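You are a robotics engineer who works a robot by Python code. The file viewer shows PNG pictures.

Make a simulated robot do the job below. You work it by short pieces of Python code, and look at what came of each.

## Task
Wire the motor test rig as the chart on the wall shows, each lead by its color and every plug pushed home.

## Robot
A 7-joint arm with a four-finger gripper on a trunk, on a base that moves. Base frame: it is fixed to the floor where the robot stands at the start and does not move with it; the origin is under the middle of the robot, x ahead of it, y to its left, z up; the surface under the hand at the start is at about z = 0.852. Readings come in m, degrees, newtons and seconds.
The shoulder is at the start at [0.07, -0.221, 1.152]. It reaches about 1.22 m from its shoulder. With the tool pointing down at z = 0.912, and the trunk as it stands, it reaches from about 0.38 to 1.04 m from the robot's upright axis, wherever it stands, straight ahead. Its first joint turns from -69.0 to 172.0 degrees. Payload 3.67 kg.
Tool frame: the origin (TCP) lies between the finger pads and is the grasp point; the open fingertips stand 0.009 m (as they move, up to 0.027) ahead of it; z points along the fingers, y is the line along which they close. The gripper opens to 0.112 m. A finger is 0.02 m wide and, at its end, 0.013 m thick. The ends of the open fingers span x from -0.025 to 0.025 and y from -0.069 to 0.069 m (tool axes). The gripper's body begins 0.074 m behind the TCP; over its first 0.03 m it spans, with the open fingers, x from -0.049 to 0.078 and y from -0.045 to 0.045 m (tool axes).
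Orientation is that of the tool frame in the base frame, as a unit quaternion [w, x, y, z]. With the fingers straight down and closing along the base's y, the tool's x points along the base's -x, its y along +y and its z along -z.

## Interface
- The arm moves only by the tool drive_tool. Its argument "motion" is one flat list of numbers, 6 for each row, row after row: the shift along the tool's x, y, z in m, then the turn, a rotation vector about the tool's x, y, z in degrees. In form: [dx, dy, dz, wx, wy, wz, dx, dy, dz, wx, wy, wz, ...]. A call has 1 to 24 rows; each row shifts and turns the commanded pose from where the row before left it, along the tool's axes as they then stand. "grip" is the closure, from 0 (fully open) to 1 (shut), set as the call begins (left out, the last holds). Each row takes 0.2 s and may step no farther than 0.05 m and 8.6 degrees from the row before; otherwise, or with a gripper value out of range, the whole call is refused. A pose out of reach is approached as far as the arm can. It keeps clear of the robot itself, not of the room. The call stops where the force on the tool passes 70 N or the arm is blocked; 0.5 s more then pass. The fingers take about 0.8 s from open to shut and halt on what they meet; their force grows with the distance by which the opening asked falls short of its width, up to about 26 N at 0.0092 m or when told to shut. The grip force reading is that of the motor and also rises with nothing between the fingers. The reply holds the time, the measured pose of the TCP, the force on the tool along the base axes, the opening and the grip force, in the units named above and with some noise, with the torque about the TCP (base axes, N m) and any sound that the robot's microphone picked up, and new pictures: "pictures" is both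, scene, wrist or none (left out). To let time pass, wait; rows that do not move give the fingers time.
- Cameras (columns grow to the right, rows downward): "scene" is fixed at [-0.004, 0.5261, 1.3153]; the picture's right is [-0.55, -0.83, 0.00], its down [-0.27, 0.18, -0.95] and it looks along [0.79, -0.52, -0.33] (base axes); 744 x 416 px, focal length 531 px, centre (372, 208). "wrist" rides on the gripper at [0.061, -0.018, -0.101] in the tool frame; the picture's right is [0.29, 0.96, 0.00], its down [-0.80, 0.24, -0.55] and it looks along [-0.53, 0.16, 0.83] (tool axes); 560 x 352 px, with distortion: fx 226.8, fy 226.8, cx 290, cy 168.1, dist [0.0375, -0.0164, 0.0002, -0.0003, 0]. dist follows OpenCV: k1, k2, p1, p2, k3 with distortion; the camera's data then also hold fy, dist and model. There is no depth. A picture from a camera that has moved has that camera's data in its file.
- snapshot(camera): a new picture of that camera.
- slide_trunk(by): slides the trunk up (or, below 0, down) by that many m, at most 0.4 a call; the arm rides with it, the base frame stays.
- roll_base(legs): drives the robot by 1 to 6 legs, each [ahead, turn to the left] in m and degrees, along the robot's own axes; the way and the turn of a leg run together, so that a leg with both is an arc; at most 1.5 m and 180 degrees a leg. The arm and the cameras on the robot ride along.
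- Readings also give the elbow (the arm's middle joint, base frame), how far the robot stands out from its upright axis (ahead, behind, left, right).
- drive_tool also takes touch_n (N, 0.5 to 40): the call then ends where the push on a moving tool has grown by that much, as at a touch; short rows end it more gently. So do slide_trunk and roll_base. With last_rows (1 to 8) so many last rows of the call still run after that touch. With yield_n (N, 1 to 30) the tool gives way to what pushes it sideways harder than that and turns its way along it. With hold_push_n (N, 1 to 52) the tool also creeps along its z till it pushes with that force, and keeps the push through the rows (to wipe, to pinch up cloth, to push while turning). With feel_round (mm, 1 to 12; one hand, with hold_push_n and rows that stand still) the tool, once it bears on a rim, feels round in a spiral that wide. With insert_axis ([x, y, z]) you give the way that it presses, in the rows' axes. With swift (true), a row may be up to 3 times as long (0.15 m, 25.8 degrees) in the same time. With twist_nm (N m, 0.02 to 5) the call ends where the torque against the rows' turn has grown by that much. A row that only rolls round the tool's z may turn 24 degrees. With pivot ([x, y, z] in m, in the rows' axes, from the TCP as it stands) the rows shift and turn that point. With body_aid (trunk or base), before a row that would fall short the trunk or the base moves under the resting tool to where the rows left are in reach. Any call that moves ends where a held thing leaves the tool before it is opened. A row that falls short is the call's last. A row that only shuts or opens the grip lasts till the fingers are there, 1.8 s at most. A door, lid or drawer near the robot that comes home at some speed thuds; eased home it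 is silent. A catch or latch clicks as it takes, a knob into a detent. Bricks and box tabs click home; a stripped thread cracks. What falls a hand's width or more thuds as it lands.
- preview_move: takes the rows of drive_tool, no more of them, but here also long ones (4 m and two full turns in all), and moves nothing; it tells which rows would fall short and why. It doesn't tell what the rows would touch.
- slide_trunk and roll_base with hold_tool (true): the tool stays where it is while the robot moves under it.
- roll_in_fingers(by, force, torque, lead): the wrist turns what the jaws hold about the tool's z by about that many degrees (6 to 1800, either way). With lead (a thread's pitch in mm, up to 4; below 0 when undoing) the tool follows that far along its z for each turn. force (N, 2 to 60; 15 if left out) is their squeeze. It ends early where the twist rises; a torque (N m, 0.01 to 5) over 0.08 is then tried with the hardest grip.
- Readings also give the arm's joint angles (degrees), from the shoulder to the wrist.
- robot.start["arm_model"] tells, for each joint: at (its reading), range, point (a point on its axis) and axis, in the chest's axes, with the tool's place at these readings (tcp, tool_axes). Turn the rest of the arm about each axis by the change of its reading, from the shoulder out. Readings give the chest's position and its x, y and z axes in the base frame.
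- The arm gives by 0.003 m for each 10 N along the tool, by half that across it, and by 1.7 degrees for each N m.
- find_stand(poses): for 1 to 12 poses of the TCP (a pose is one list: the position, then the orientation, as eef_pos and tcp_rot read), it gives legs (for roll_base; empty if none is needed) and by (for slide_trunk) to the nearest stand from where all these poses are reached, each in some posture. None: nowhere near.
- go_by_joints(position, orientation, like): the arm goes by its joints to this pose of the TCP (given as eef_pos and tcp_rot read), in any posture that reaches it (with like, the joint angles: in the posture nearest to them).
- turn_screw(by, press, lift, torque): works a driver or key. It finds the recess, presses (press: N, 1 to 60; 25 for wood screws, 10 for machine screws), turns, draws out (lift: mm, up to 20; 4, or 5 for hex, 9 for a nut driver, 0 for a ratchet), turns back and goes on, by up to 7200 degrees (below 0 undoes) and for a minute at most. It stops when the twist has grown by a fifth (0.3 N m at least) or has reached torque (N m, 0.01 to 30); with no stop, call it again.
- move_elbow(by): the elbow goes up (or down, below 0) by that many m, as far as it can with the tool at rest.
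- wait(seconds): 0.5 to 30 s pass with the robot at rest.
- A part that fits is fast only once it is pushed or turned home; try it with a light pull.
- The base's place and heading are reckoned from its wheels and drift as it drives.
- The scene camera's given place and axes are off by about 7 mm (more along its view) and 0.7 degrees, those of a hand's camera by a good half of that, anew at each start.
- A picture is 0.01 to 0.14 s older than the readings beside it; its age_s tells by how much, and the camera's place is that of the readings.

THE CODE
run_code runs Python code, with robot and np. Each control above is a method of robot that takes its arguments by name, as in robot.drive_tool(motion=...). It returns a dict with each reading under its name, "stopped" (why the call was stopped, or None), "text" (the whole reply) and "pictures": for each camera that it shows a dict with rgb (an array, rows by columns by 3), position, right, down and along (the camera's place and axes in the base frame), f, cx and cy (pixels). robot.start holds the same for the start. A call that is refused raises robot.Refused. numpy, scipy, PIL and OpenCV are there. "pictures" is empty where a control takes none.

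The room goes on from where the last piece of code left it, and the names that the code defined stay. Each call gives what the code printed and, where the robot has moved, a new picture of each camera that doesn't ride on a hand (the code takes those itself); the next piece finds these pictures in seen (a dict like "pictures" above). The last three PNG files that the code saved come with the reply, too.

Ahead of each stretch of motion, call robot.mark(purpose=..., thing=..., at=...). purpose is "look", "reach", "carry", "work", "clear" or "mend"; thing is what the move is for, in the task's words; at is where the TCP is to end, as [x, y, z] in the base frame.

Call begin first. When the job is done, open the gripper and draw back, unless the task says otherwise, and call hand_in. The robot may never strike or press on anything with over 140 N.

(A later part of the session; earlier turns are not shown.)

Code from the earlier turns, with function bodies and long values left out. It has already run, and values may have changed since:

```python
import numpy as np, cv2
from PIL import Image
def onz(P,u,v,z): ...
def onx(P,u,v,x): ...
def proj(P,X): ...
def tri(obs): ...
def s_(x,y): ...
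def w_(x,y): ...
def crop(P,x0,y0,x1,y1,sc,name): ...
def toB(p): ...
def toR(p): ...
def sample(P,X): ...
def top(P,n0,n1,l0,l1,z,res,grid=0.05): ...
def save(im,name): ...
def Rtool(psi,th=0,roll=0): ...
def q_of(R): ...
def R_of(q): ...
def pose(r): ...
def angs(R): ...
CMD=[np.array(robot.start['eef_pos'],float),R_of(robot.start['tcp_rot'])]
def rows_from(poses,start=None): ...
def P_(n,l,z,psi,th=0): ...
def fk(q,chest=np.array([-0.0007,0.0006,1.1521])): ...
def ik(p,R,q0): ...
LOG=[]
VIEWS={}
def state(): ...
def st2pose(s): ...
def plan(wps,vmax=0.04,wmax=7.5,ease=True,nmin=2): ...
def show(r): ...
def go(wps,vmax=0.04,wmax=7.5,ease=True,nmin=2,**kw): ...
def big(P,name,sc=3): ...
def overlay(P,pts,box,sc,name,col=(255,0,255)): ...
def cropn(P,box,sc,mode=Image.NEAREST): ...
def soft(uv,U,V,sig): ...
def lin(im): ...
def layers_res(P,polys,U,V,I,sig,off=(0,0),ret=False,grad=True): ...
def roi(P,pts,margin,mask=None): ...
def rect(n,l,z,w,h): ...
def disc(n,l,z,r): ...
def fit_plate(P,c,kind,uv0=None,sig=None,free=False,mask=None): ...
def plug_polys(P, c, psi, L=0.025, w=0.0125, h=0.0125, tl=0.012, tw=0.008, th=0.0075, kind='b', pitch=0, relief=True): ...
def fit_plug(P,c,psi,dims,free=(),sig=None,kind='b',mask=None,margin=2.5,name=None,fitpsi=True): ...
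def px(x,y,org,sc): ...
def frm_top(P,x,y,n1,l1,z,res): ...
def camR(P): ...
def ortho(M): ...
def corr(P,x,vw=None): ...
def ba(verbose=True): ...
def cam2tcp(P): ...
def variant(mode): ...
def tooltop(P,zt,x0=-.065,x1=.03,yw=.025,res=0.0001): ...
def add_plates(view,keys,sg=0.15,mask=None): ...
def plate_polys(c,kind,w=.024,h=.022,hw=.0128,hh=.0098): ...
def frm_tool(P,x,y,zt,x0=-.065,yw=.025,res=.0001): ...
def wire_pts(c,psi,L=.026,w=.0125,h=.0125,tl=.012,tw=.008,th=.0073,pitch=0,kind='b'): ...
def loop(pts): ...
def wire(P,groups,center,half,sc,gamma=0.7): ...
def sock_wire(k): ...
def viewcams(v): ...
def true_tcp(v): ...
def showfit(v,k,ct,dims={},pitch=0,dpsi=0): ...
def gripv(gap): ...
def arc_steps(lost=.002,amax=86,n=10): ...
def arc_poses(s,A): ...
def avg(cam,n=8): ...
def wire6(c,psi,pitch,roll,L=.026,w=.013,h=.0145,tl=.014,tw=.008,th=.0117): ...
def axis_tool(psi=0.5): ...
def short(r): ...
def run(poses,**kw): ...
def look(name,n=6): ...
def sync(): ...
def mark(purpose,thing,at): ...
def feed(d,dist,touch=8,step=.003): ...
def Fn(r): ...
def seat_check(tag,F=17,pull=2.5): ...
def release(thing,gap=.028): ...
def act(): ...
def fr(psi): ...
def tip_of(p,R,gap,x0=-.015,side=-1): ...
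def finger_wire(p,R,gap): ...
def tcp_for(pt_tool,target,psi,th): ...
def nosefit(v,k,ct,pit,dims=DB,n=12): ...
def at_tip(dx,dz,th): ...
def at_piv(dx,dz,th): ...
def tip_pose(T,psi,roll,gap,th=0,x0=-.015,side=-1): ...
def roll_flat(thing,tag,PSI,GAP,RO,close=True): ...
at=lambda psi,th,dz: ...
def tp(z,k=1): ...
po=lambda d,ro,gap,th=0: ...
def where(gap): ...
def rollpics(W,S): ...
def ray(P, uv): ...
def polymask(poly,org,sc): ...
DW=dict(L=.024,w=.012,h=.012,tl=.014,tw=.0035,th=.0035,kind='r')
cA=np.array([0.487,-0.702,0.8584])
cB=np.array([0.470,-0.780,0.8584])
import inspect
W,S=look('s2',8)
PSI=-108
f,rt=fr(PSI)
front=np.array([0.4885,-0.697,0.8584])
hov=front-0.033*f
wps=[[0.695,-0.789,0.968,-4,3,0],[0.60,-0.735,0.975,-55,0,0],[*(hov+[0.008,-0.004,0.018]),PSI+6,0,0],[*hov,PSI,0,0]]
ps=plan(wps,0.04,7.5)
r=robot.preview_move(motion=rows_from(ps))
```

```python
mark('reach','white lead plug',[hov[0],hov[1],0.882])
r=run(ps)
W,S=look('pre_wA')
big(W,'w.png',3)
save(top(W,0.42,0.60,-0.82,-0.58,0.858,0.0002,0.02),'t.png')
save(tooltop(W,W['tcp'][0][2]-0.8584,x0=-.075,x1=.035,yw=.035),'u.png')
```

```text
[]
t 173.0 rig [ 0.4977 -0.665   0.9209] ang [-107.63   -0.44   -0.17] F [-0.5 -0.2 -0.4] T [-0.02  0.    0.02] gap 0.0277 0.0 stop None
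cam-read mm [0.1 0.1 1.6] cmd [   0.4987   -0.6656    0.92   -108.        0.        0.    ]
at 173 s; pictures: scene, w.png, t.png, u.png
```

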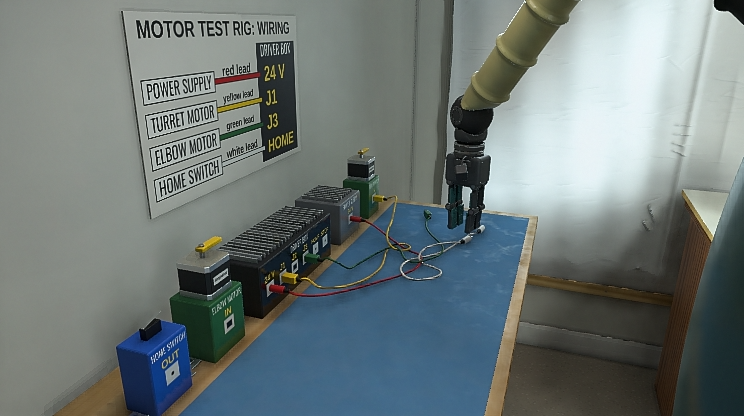

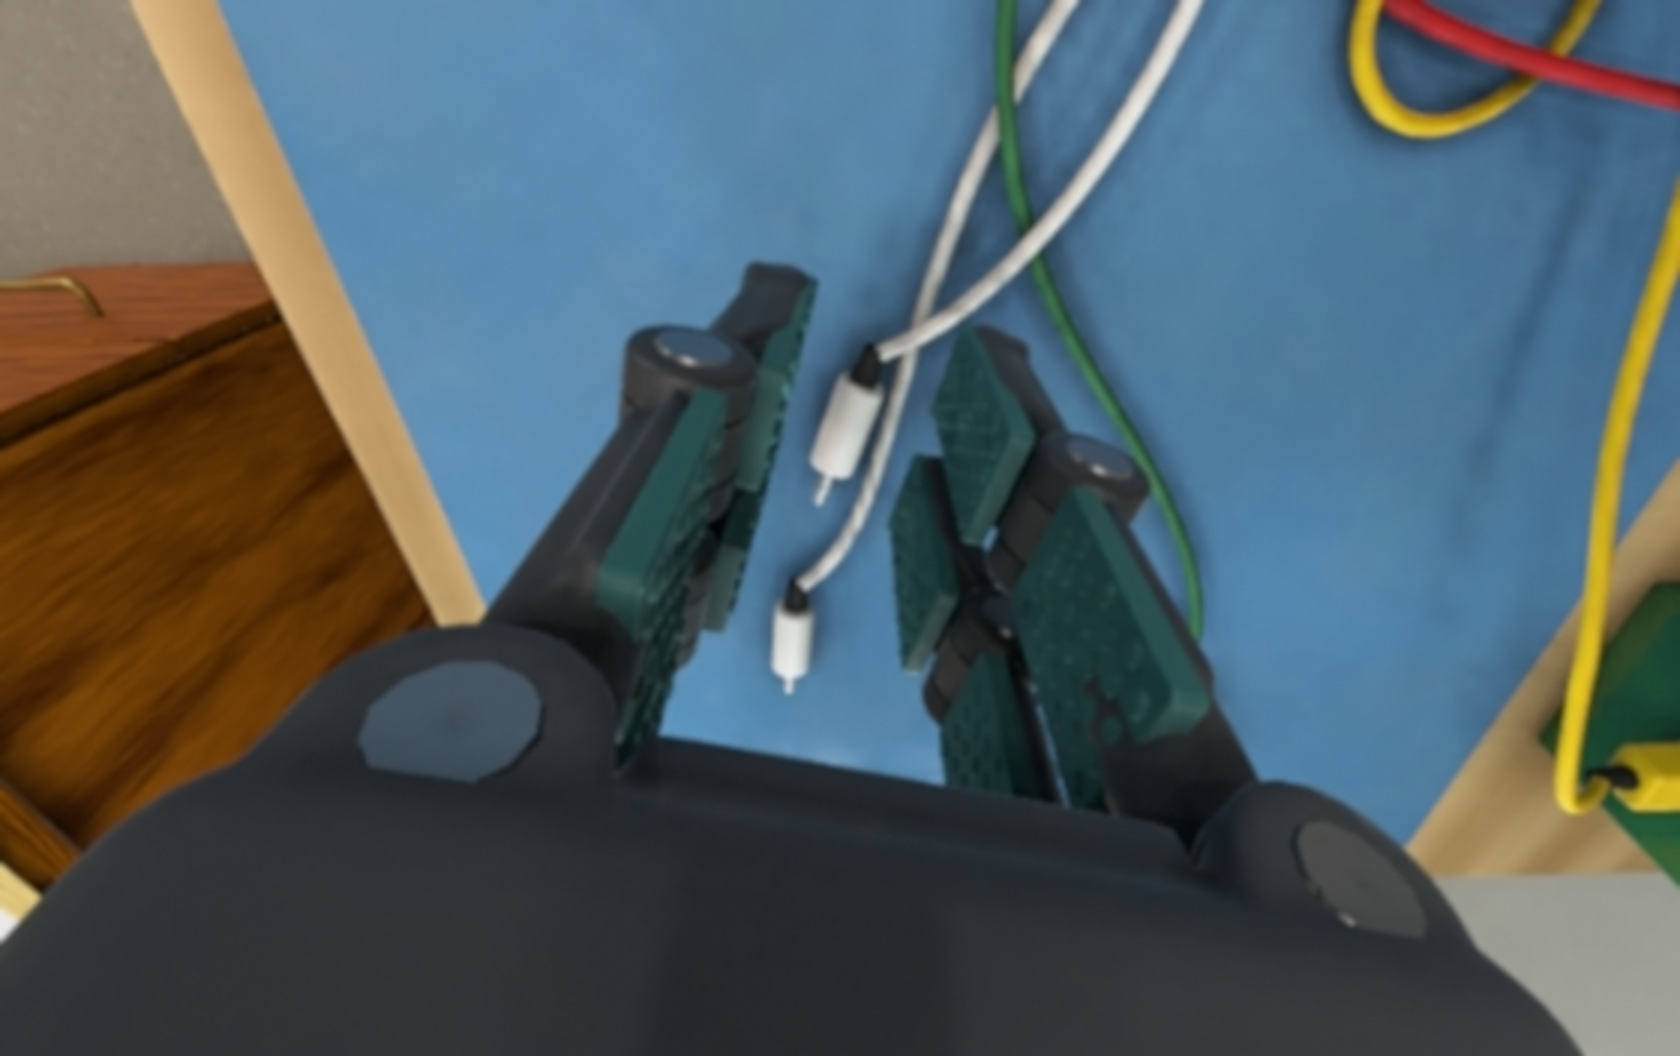

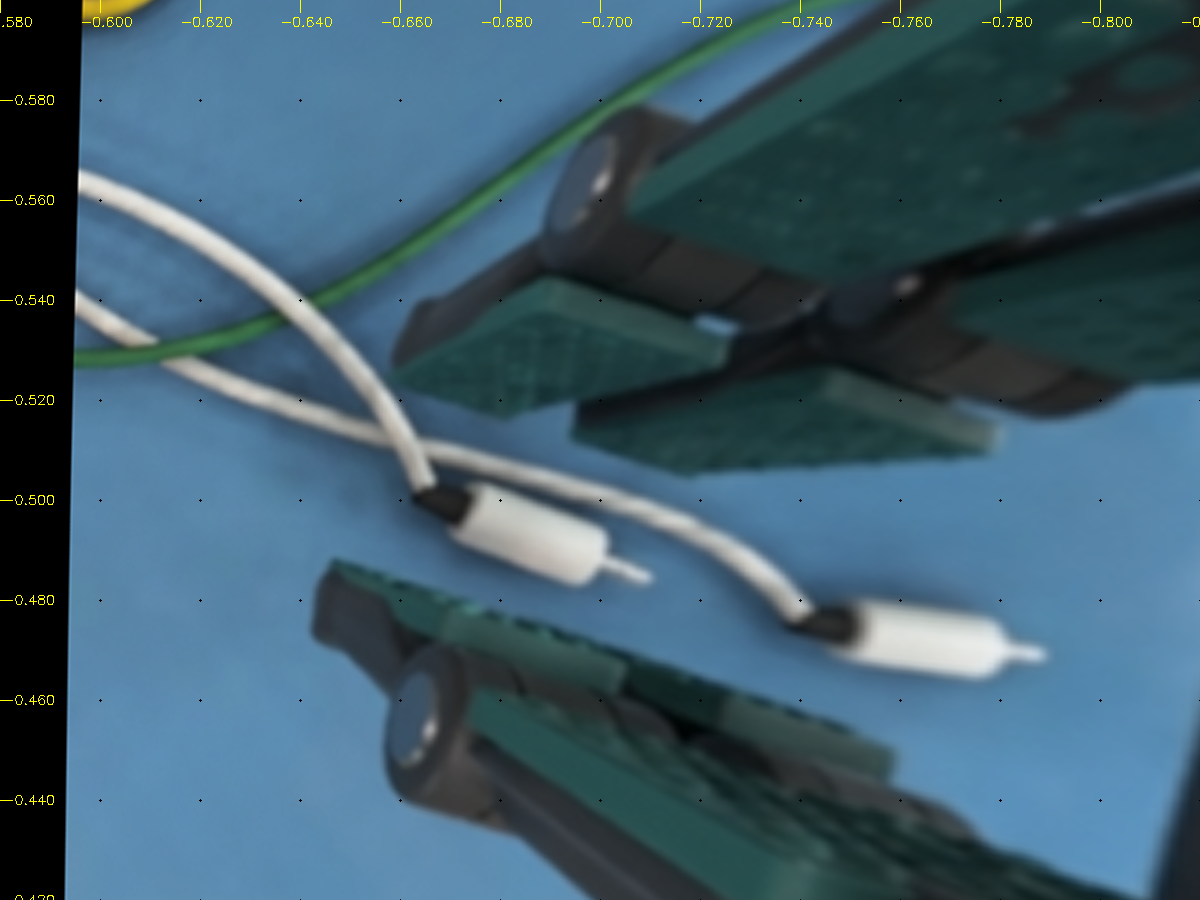

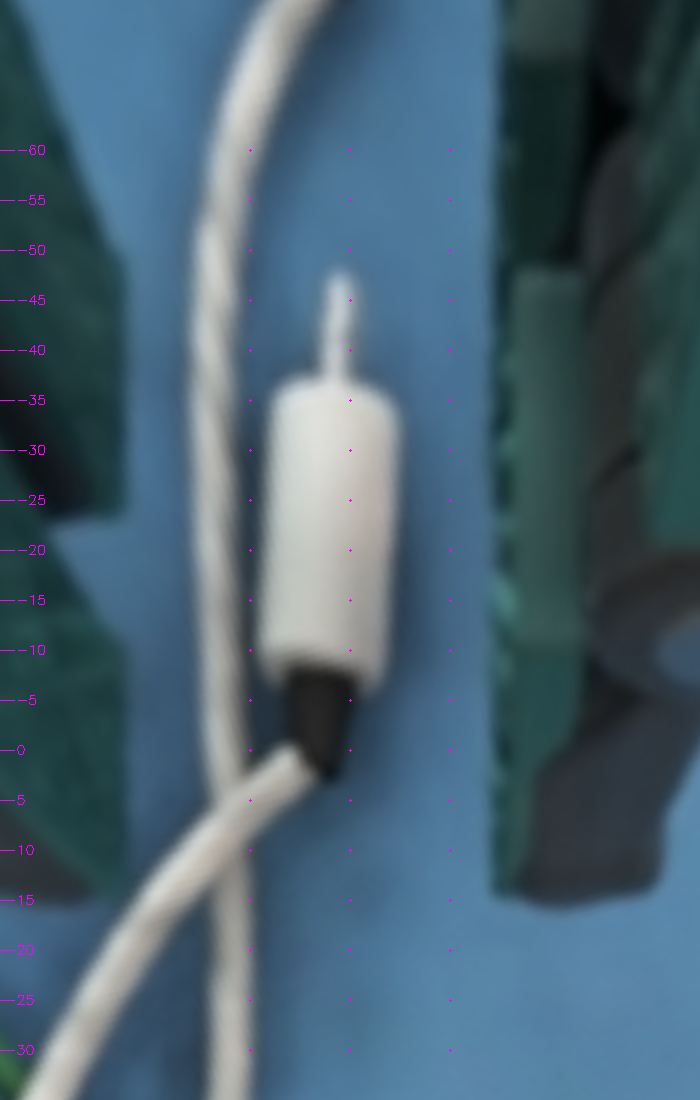

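```python
ims=[]
for k in ['pre_r2','grip_r2','pre_r1','grip_r1','grip_r1b','pre_wA']:
    Wv=VIEWS[k][0]; p,R=Wv['cmd']
    print(k,toR(p).round(4),np.round(angs(R),1),Wv['gap'])
    ims.append(cropn(Wv,(215,40,385,220),3,Image.BICUBIC))
save(np.vstack([np.hstack(ims[:3]),np.hstack(ims[3:])]),'a.png')
u,v=proj(S,toB([0.5,-0.67,0.858]))[0].astype(int)
save((255*(cropn(S,(u-50,v-30,u+35,v+30),16,Image.BICUBIC)/255.)**.8).astype(np.uint8),'b.png')
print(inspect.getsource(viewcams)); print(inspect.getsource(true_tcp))
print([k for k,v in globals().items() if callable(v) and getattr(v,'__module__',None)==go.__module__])
```

```text
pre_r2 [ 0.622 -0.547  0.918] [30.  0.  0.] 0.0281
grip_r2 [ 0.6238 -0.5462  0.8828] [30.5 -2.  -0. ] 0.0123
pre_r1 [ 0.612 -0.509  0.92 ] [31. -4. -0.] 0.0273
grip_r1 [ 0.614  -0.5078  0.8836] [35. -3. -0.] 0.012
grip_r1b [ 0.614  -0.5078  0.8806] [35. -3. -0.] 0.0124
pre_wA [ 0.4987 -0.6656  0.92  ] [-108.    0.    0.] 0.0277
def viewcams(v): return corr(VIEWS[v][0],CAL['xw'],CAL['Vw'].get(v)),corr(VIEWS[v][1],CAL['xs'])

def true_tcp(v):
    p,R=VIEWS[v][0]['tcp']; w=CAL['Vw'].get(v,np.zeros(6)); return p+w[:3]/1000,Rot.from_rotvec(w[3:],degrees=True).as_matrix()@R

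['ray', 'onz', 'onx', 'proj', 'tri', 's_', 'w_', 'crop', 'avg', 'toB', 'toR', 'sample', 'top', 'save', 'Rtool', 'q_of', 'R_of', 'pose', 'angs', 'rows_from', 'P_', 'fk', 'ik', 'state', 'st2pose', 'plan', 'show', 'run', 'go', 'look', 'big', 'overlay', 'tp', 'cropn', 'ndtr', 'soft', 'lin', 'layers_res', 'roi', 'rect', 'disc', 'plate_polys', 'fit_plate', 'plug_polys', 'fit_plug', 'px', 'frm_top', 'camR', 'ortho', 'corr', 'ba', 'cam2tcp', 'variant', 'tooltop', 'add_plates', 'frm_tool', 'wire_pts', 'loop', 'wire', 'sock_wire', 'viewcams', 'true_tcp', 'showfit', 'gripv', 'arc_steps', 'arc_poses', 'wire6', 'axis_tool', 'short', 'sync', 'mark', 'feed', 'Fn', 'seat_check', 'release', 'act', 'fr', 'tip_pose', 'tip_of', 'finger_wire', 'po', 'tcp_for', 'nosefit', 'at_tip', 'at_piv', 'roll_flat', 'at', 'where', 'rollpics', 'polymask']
at 173 s; pictures: a.png, b.png
```

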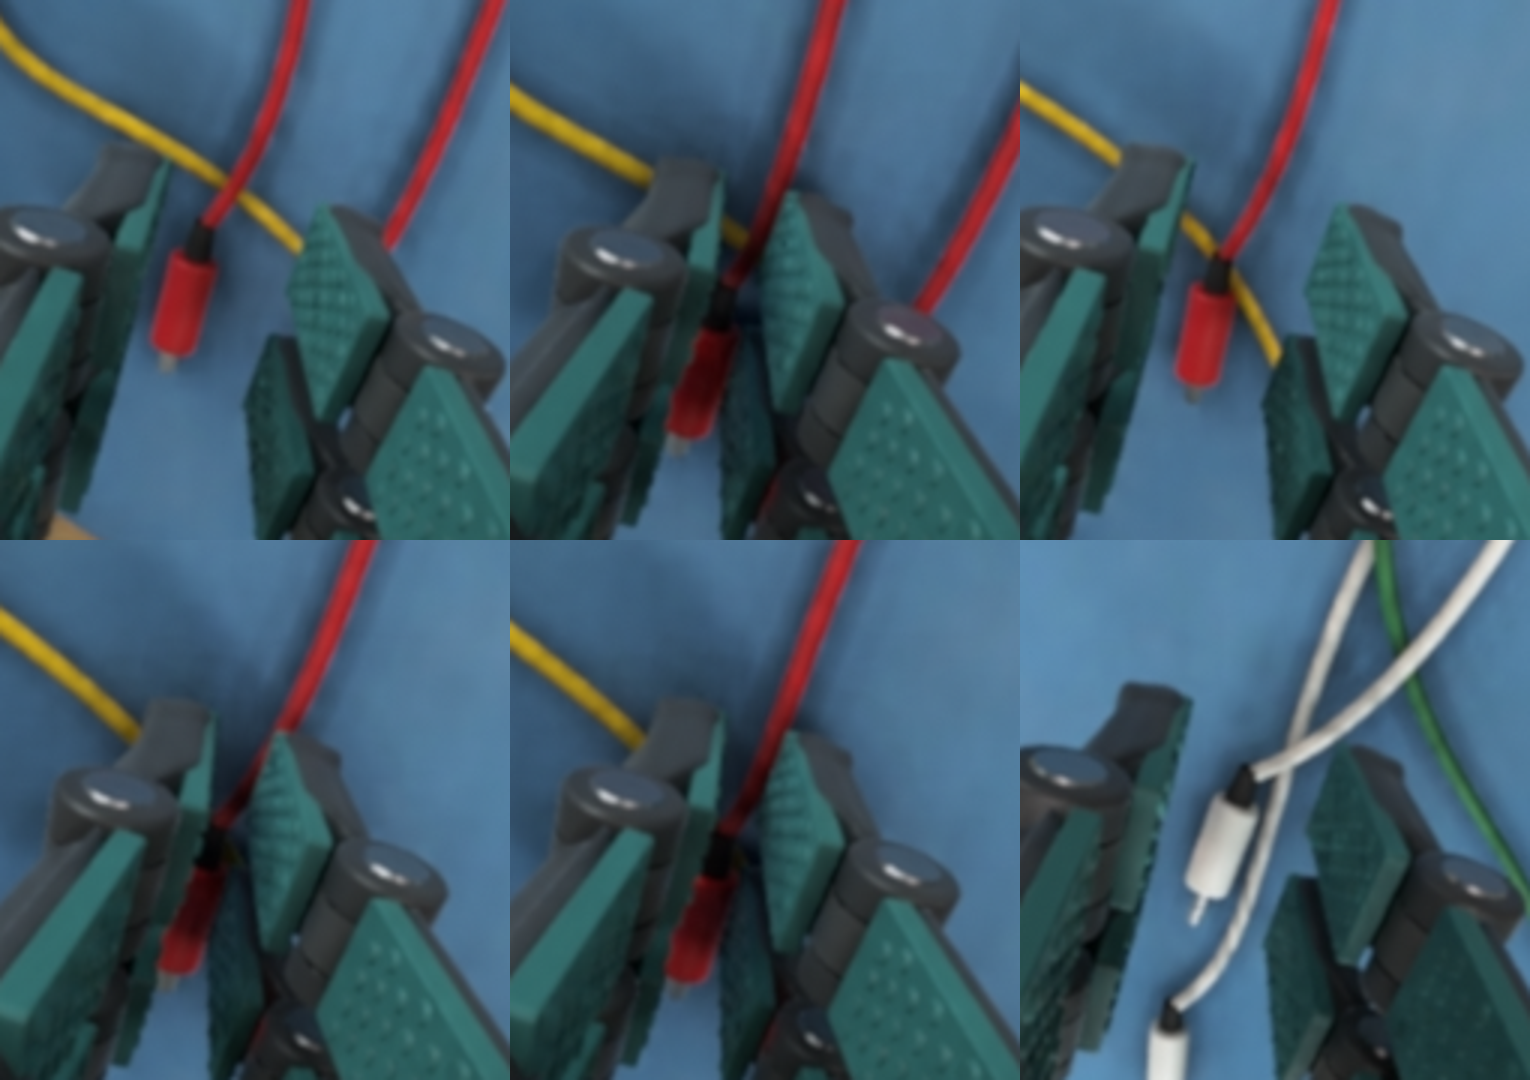

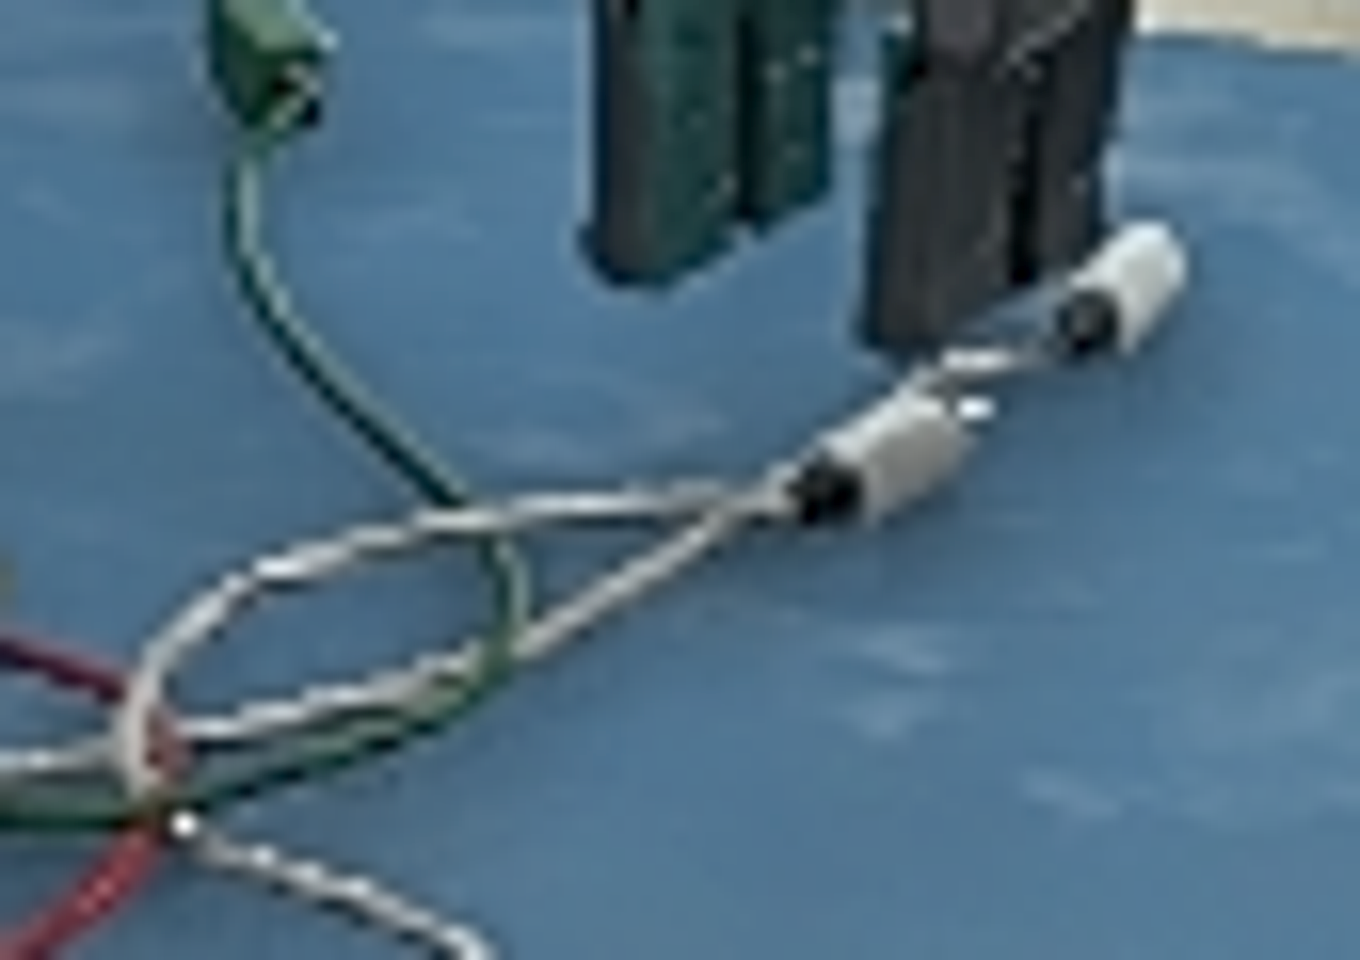

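```python
def foot(im,s,gap,n1,l1,res,col):
    f,rt=fr(s[3]); c=np.array([s[0],s[1],0])
    for sd in(-1,1):
        for xa,xb in((-.025,-.005),(.005,.025)):
            q=[c-f*x-rt*sd*y for x,y in((xa,gap/2),(xb,gap/2),(xb,gap/2+.013),(xa,gap/2+.013))]
            cv2.polylines(im,[np.array([[(l1-p[1])/res,(n1-p[0])/res] for p in q]).round().astype(np.int32)],True,col,1,cv2.LINE_AA)
    return im
K=np.array([0.5006,-0.6656,0]); Fr=np.array([0.4888,-0.6975,0])
im=top(W,0.44,0.58,-0.76,-0.60,0.858,0.00015,0.02)
P0=-129; f0,r0=fr(P0)
c0=K-f0*0.003-r0*0.0065
P1=-114; f1,r1=fr(P1)
c1=c0+fr(-110)[1]*0.021
s0=[c0[0],c0[1],0.8845,P0,0,0]; s1=[c1[0],c1[1],0.8845,P1,0,0]
foot(im,s0,.028,0.58,-0.60,0.00015,(255,0,255)); foot(im,s1,.028,0.58,-0.60,0.00015,(255,255,0))
save(im,'t.png'); print(s0,s1)
print('plug front in tool x at s0',-(Fr-c0)@f0)
```

```text
[np.float64(0.5075394099226198), np.float64(-0.6673591446574529), 0.8845, -129, 0, 0] [np.float64(0.4878058648861157), np.float64(-0.6601767216476139), 0.8845, -114, 0, 0]
plug front in tool x at s0 -0.03521693678486552
at 173 s; pictures: t.png
```

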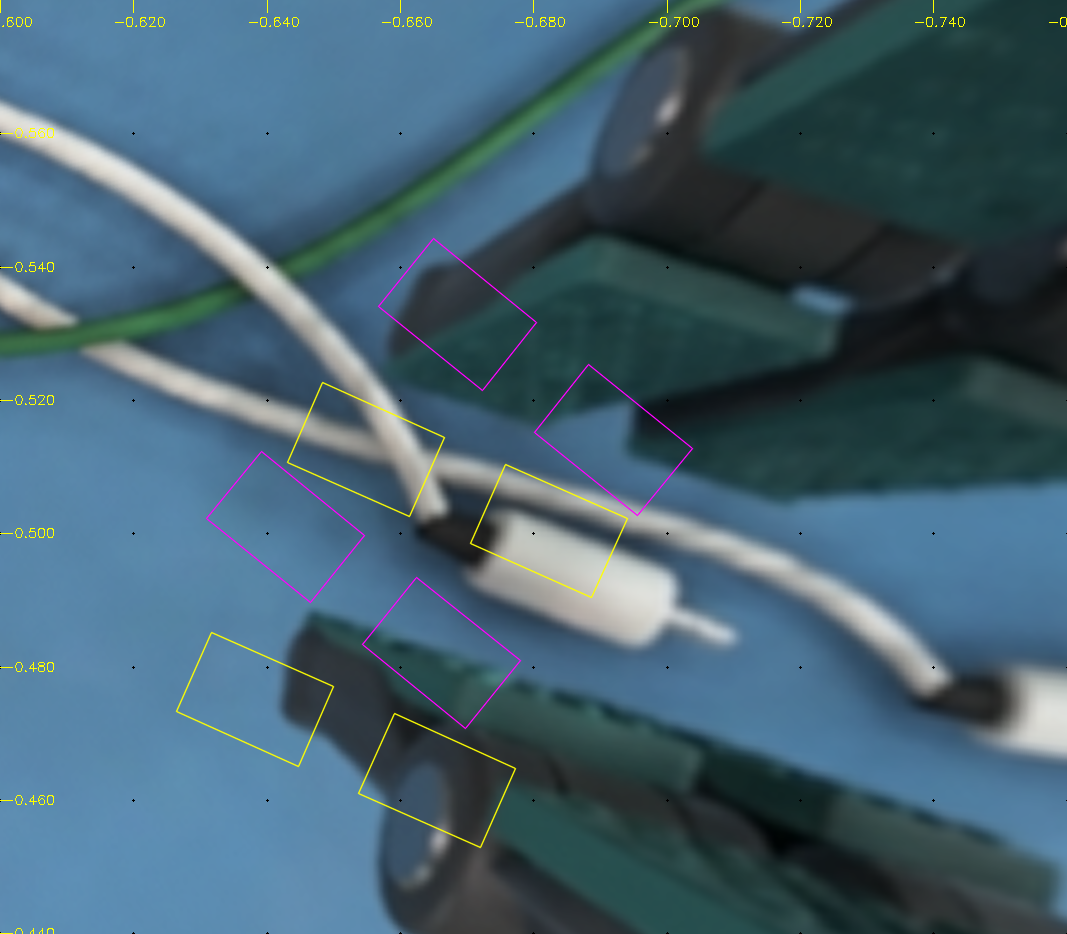

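```python
c0=K-f0*0.001-r0*0.0068
s0=np.array([c0[0],c0[1],0.8845,P0,0,0])
mark('reach','white lead plug',s0[:3])
r=go([s0+[-0.001,0,0.016,2,0,0],s0+[0,0,0.007,0,0,0]],vmax=0.012,wmax=7)
r=run([st2pose(s0+[0,0,0.003,0,0,0]),st2pose(s0)],touch_n=2.5)
W,S=look('down_wA')
save(tooltop(W,W['tcp'][0][2]-0.8584,x0=-.06,x1=.045,yw=.035),'u.png')
u,v=proj(S,toB([0.5,-0.67,0.858]))[0].astype(int)
save((255*(cropn(S,(u-45,v-30,u+35,v+25),16,Image.BICUBIC)/255.)**.8).astype(np.uint8),'b.png')
save(cropn(W,(200,40,400,240),5,Image.BICUBIC),'a.png')
```

```text
[]
t 174.5 rig [ 0.5056 -0.6696  0.8926] ang [-128.47   -0.24   -0.25] F [-0.3  1.   0.5] T [ 0.02 -0.02  0.02] gap 0.0277 0.0 stop None
[]
t 175.2 rig [ 0.5049 -0.6692  0.8857] ang [-128.47   -0.16   -0.33] F [-0.3 -0.3 -1. ] T [-0.02 -0.01  0.02] gap 0.0277 0.1 stop None
cam-read mm [0.3 0.1 0.1] cmd [   0.5065   -0.6691    0.8845 -129.        0.        0.    ]
at 175 s; pictures: scene, u.png, b.png, a.png
```

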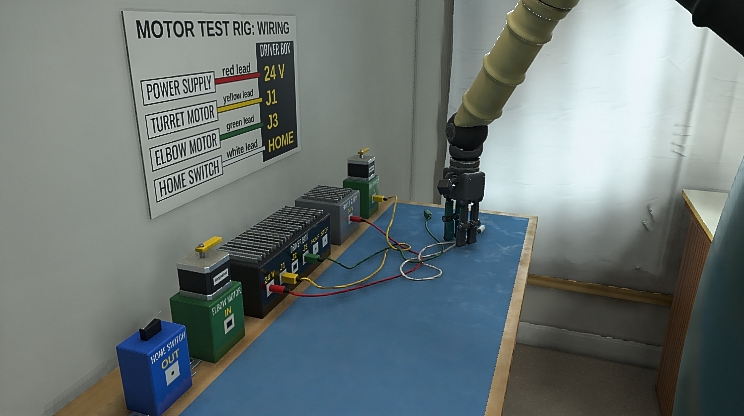

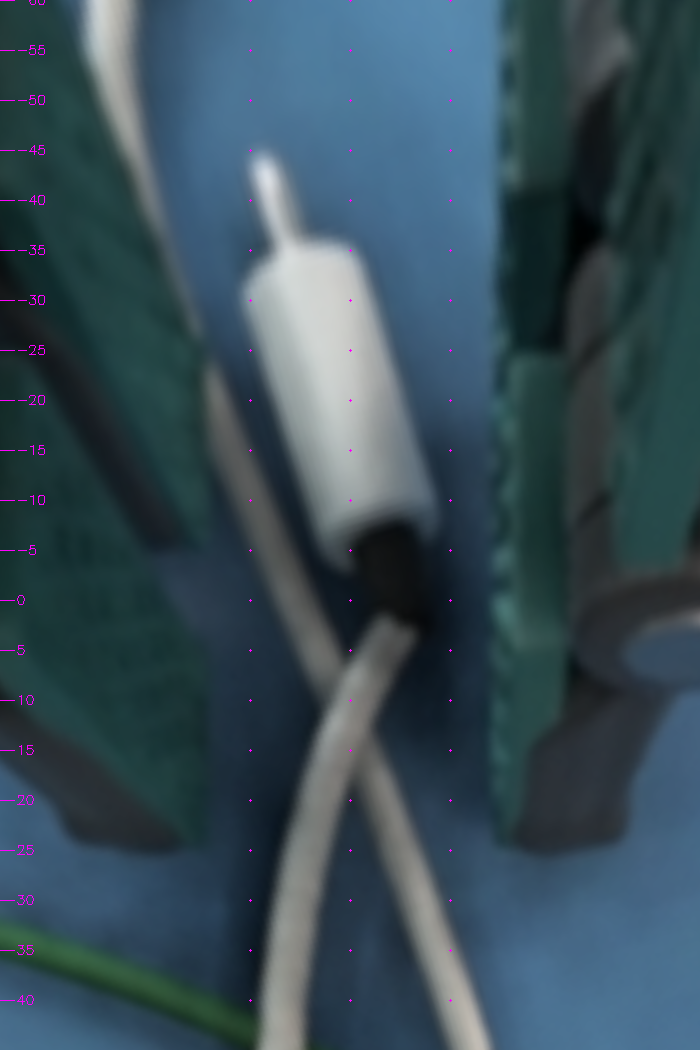

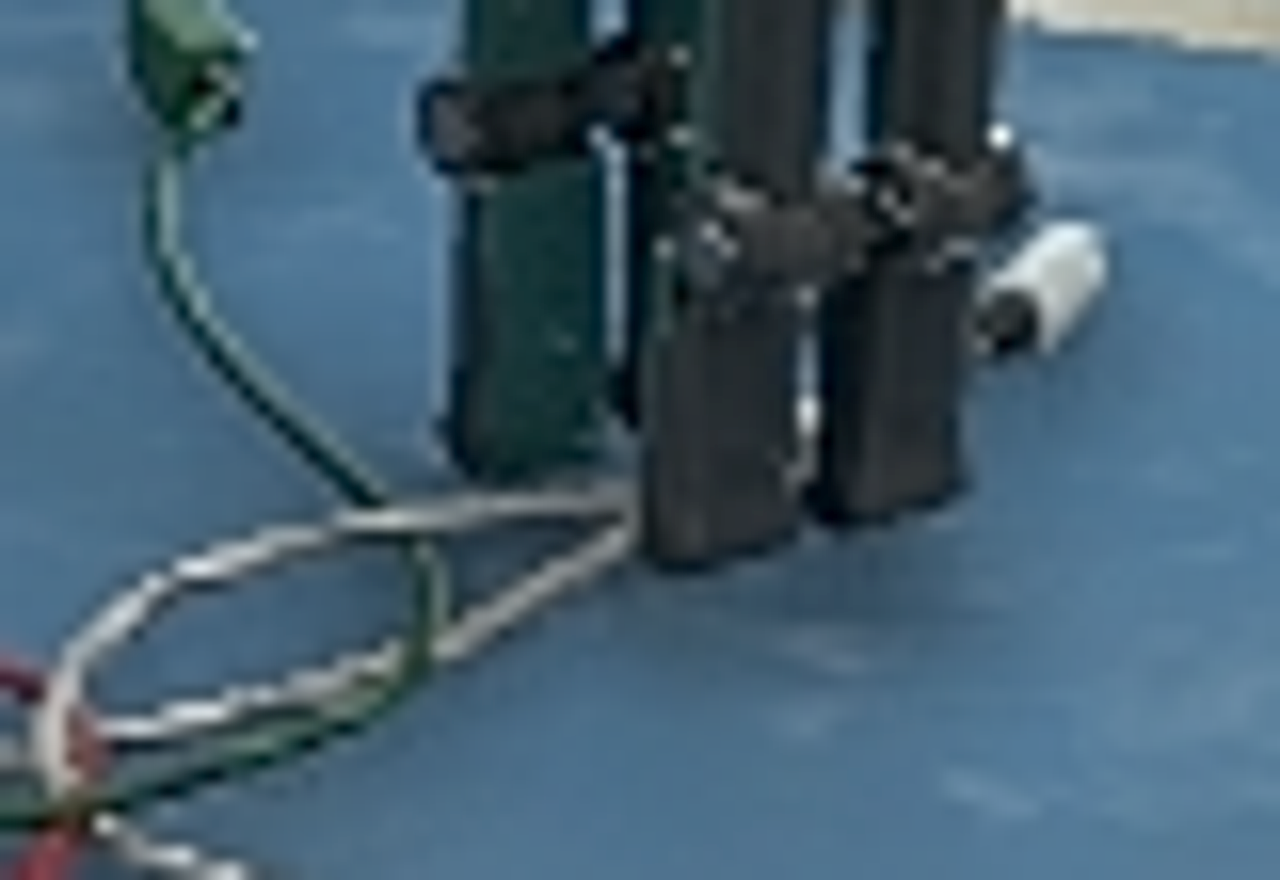

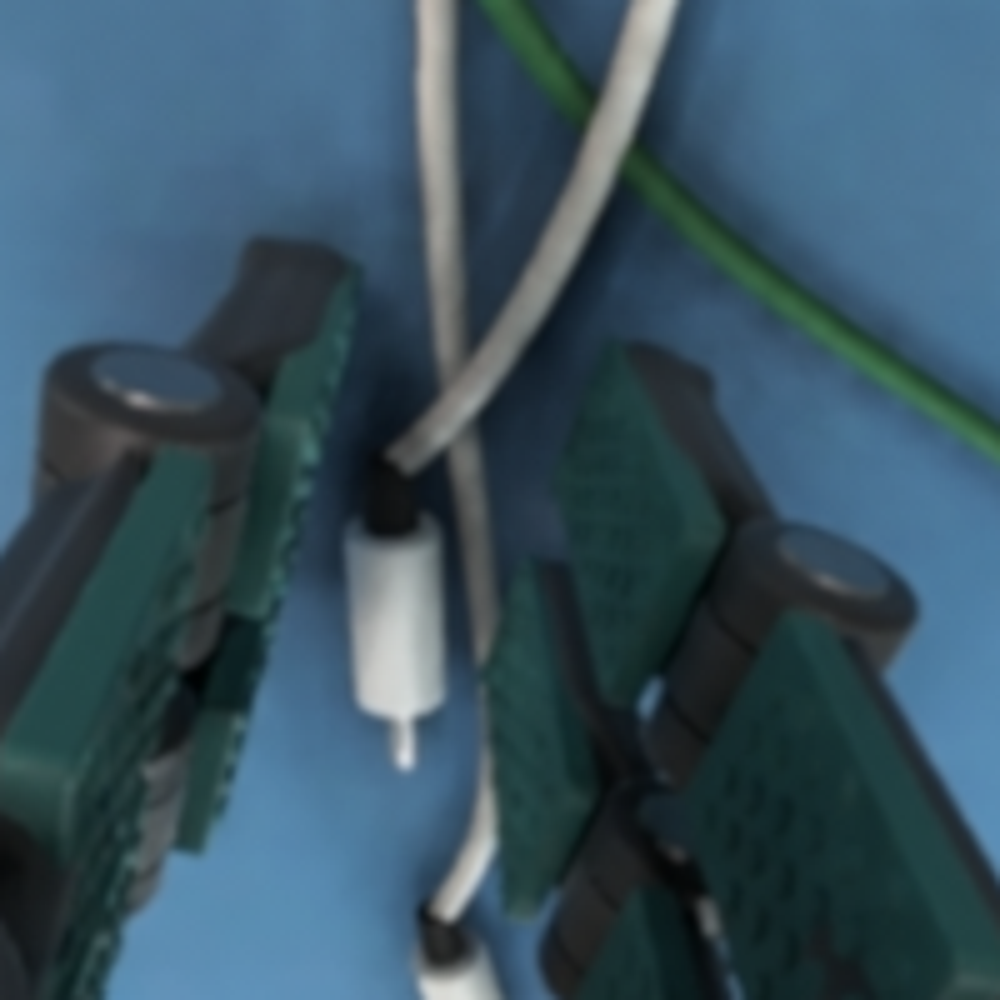

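```python
d=fr(-112)[1]
s1=np.r_[s0[:2]+d[:2]*0.029,0.8838,-108,0,0]
sm=np.r_[s0[:2]+fr(-122)[1][:2]*0.009,0.8838,-123,0,0]
mark('reach','white lead plug',[s1[0],s1[1],0.881])
r=go([sm,s1],vmax=0.007,wmax=5)
W,S=look('swept_wA')
save(tooltop(W,W['tcp'][0][2]-0.8584,x0=-.06,x1=.045,yw=.035),'u.png')
u,v=proj(S,toB([0.49,-0.665,0.858]))[0].astype(int)
save((255*(cropn(S,(u-45,v-30,u+35,v+25),16,Image.BICUBIC)/255.)**.8).astype(np.uint8),'b.png')
save(cropn(W,(200,40,400,240),5,Image.BICUBIC),'a.png')
```

```text
[]
t 177.0 rig [ 0.4762 -0.6609  0.8859] ang [-107.47   -0.28   -0.2 ] F [-0.1 -0.3  0.3] T [-0.01 -0.01 -0.01] gap 0.0277 0.0 stop None
cam-read mm [0.3 2.9 2. ] cmd [   0.4796   -0.6582    0.8838 -108.        0.        0.    ]
at 177 s; pictures: scene, u.png, b.png, a.png
```

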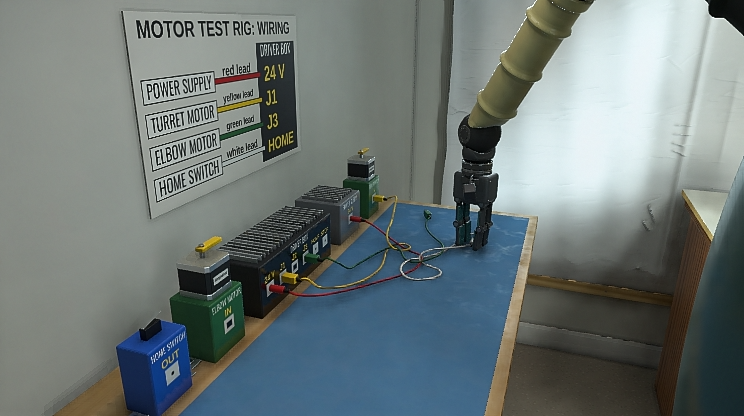

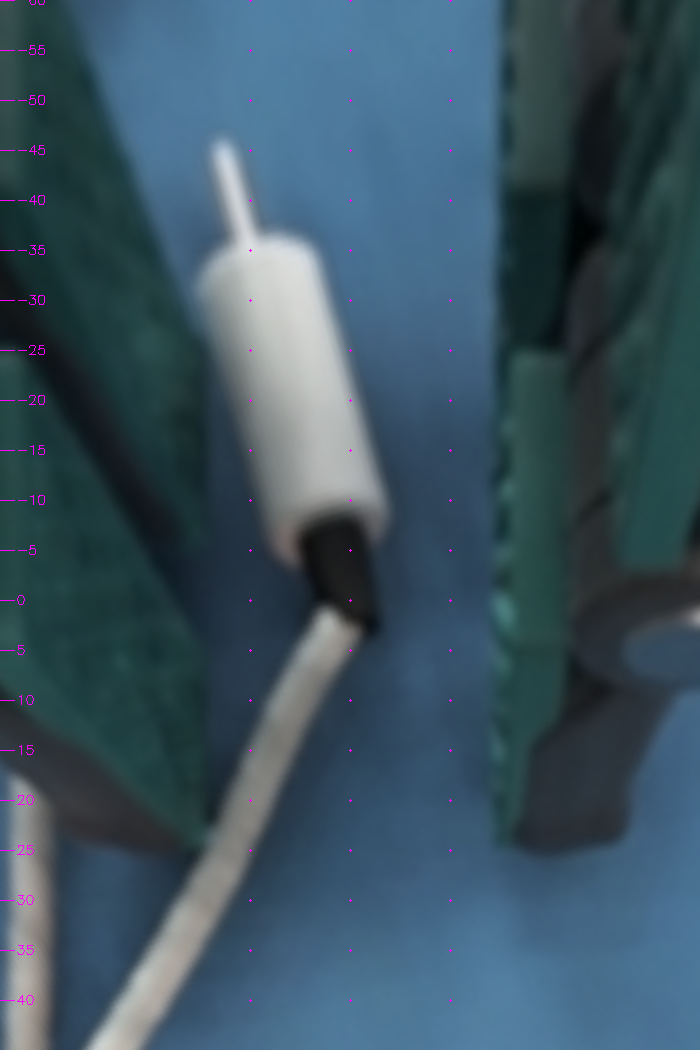

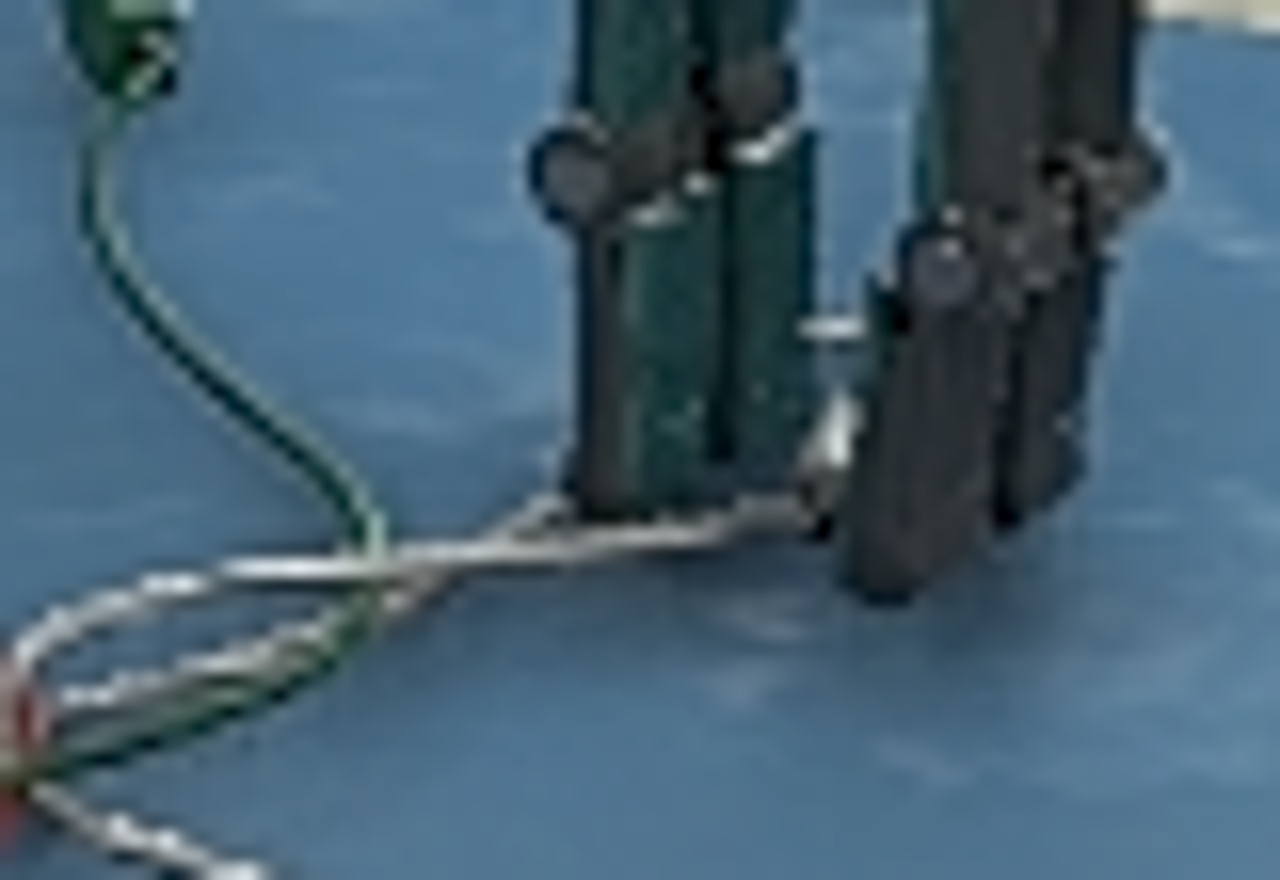

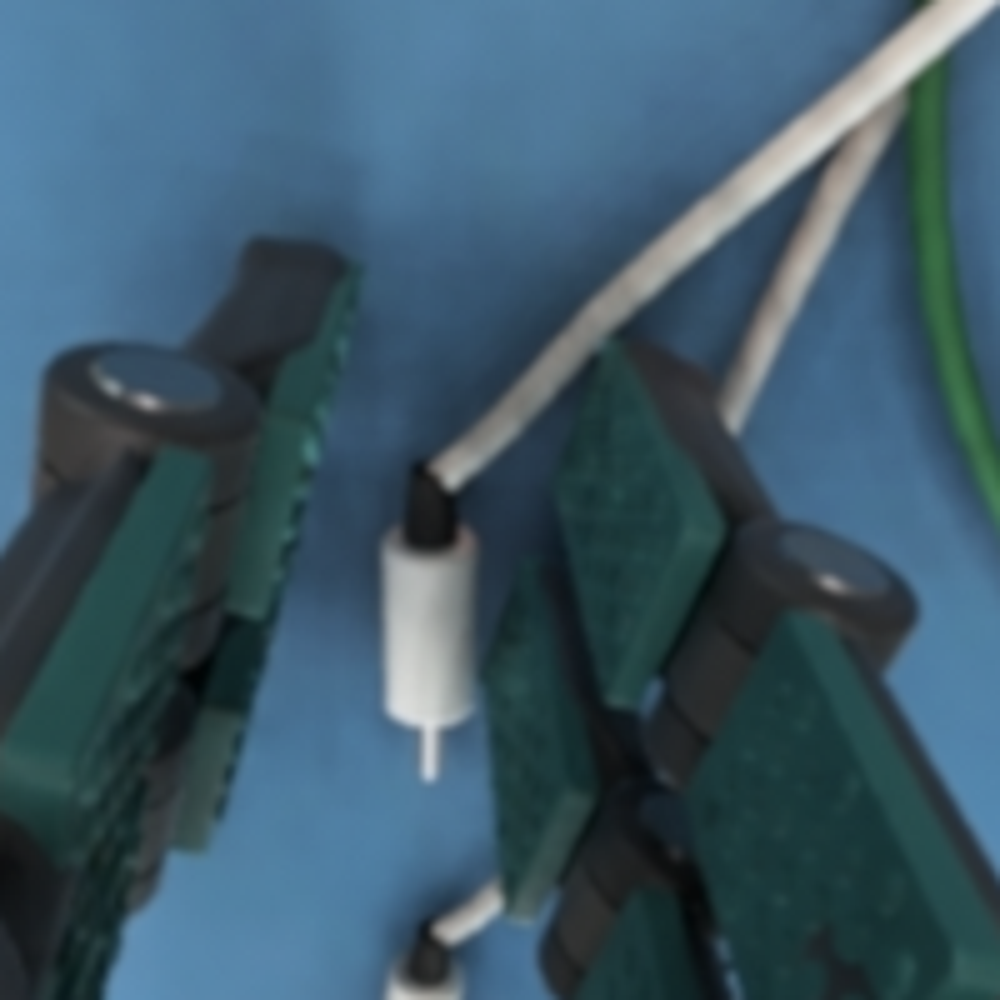

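```python
f1,r1=fr(-108)
s2=s1+np.r_[-r1[:2]*0.0015,-0.0035,-3,0,0]
r=run([st2pose(s1+(s2-s1)*np.array([.8,.8,.4,.8,0,0])),st2pose(s2)],touch_n=2.5)
print(act())
W,S=look('low_wA',4)
save(cropn(W,(200,40,400,240),5,Image.BICUBIC),'c.png')
if act()[2]<0.8830:
    r=run([tuple(CMD)],grip=1.0)
    W,S=look('grip_wA')
    save(tooltop(W,W['tcp'][0][2]-0.8584,x0=-.06,x1=.045,yw=.035),'u.png')
    save(cropn(W,(200,40,400,240),5,Image.BICUBIC),'a.png')
```

```text
[]
t 177.9 rig [ 0.4773 -0.6612  0.8832] ang [-110.59   -0.46   -0.34] F [-0.4 -0.9  0.3] T [-0.01 -0.02 -0.03] gap 0.0277 0.0 stop None
[   0.4773   -0.6612    0.8832 -110.5884   -0.4584   -0.3438]
cam-read mm [0.6 1.9 0.3] cmd [   0.4811   -0.6587    0.8803 -111.        0.        0.    ]
at 178 s; pictures: scene, c.png
```

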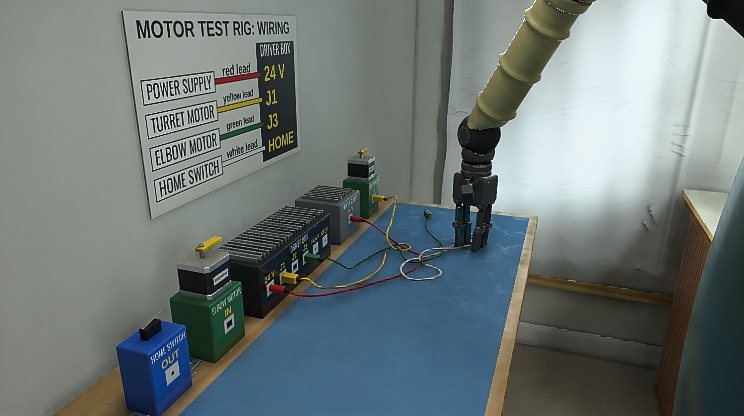

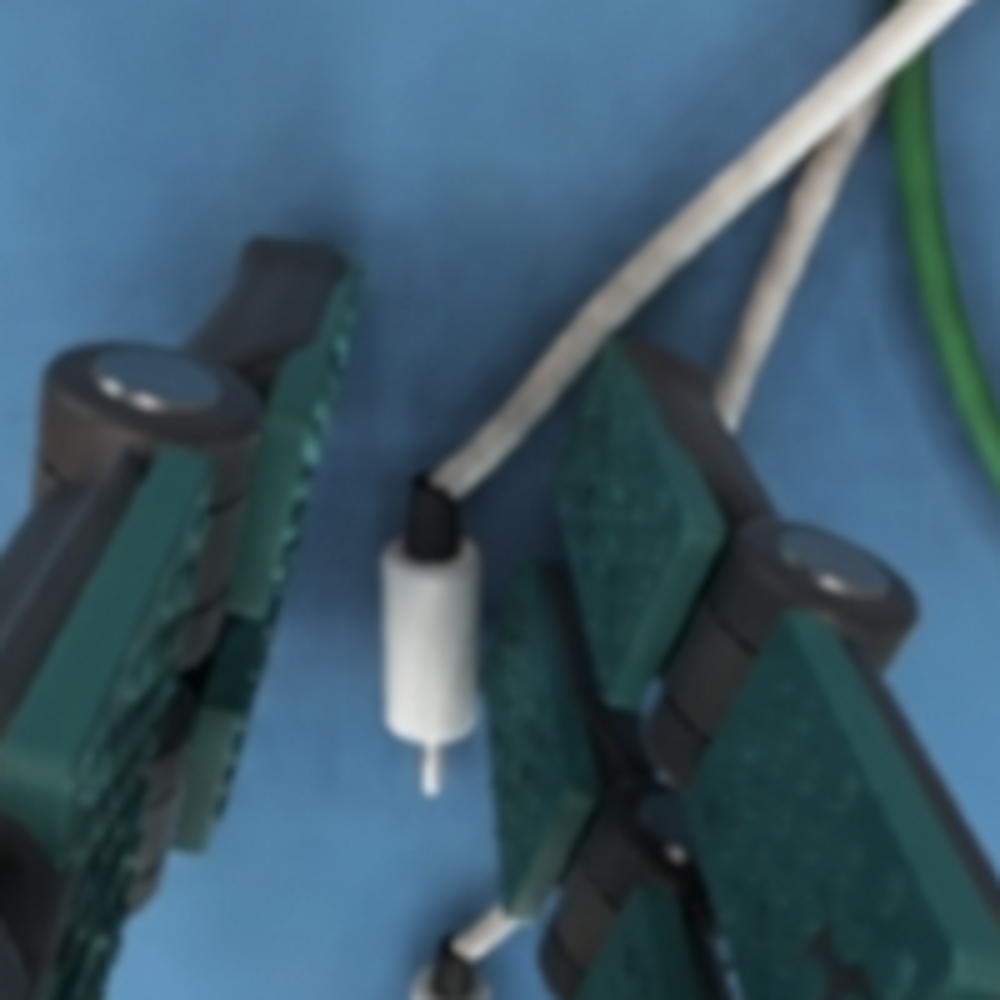

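```python
s3=s2+np.r_[-r1[:2]*0.001,-0.0017,0,0,0]
r=run([st2pose(s3)],touch_n=2.5)
r=run([tuple(CMD)],grip=1.0)
W,S=look('grip_wA')
save(tooltop(W,W['tcp'][0][2]-0.8584,x0=-.06,x1=.045,yw=.035),'u.png')
save(cropn(W,(200,40,400,240),5,Image.BICUBIC),'a.png')
u,v=proj(S,toB([0.48,-0.665,0.858]))[0].astype(int)
save((255*(cropn(S,(u-45,v-30,u+35,v+25),16,Image.BICUBIC)/255.)**.8).astype(np.uint8),'b.png')
```

```text
[]
t 178.6 rig [ 0.4795 -0.6606  0.8784] ang [-110.59   -0.46   -0.34] F [ 0.3 -1.4 -0.8] T [ 0.01 -0.01 -0.04] gap 0.0277 0.1 stop None
['mean force: [-0.39, -0.21, 0.27]']
t 179.3 rig [ 0.4794 -0.6606  0.8785] ang [-110.59   -0.53   -0.25] F [-0.7  0.   0.8] T [-0.02 -0.01  0.  ] gap 0.0121 26.2 stop None
cam-read mm [0.4 1.4 1.8] cmd [   0.482    -0.659     0.8786 -111.        0.        0.    ]
at 179 s; pictures: scene, u.png, a.png, b.png
```

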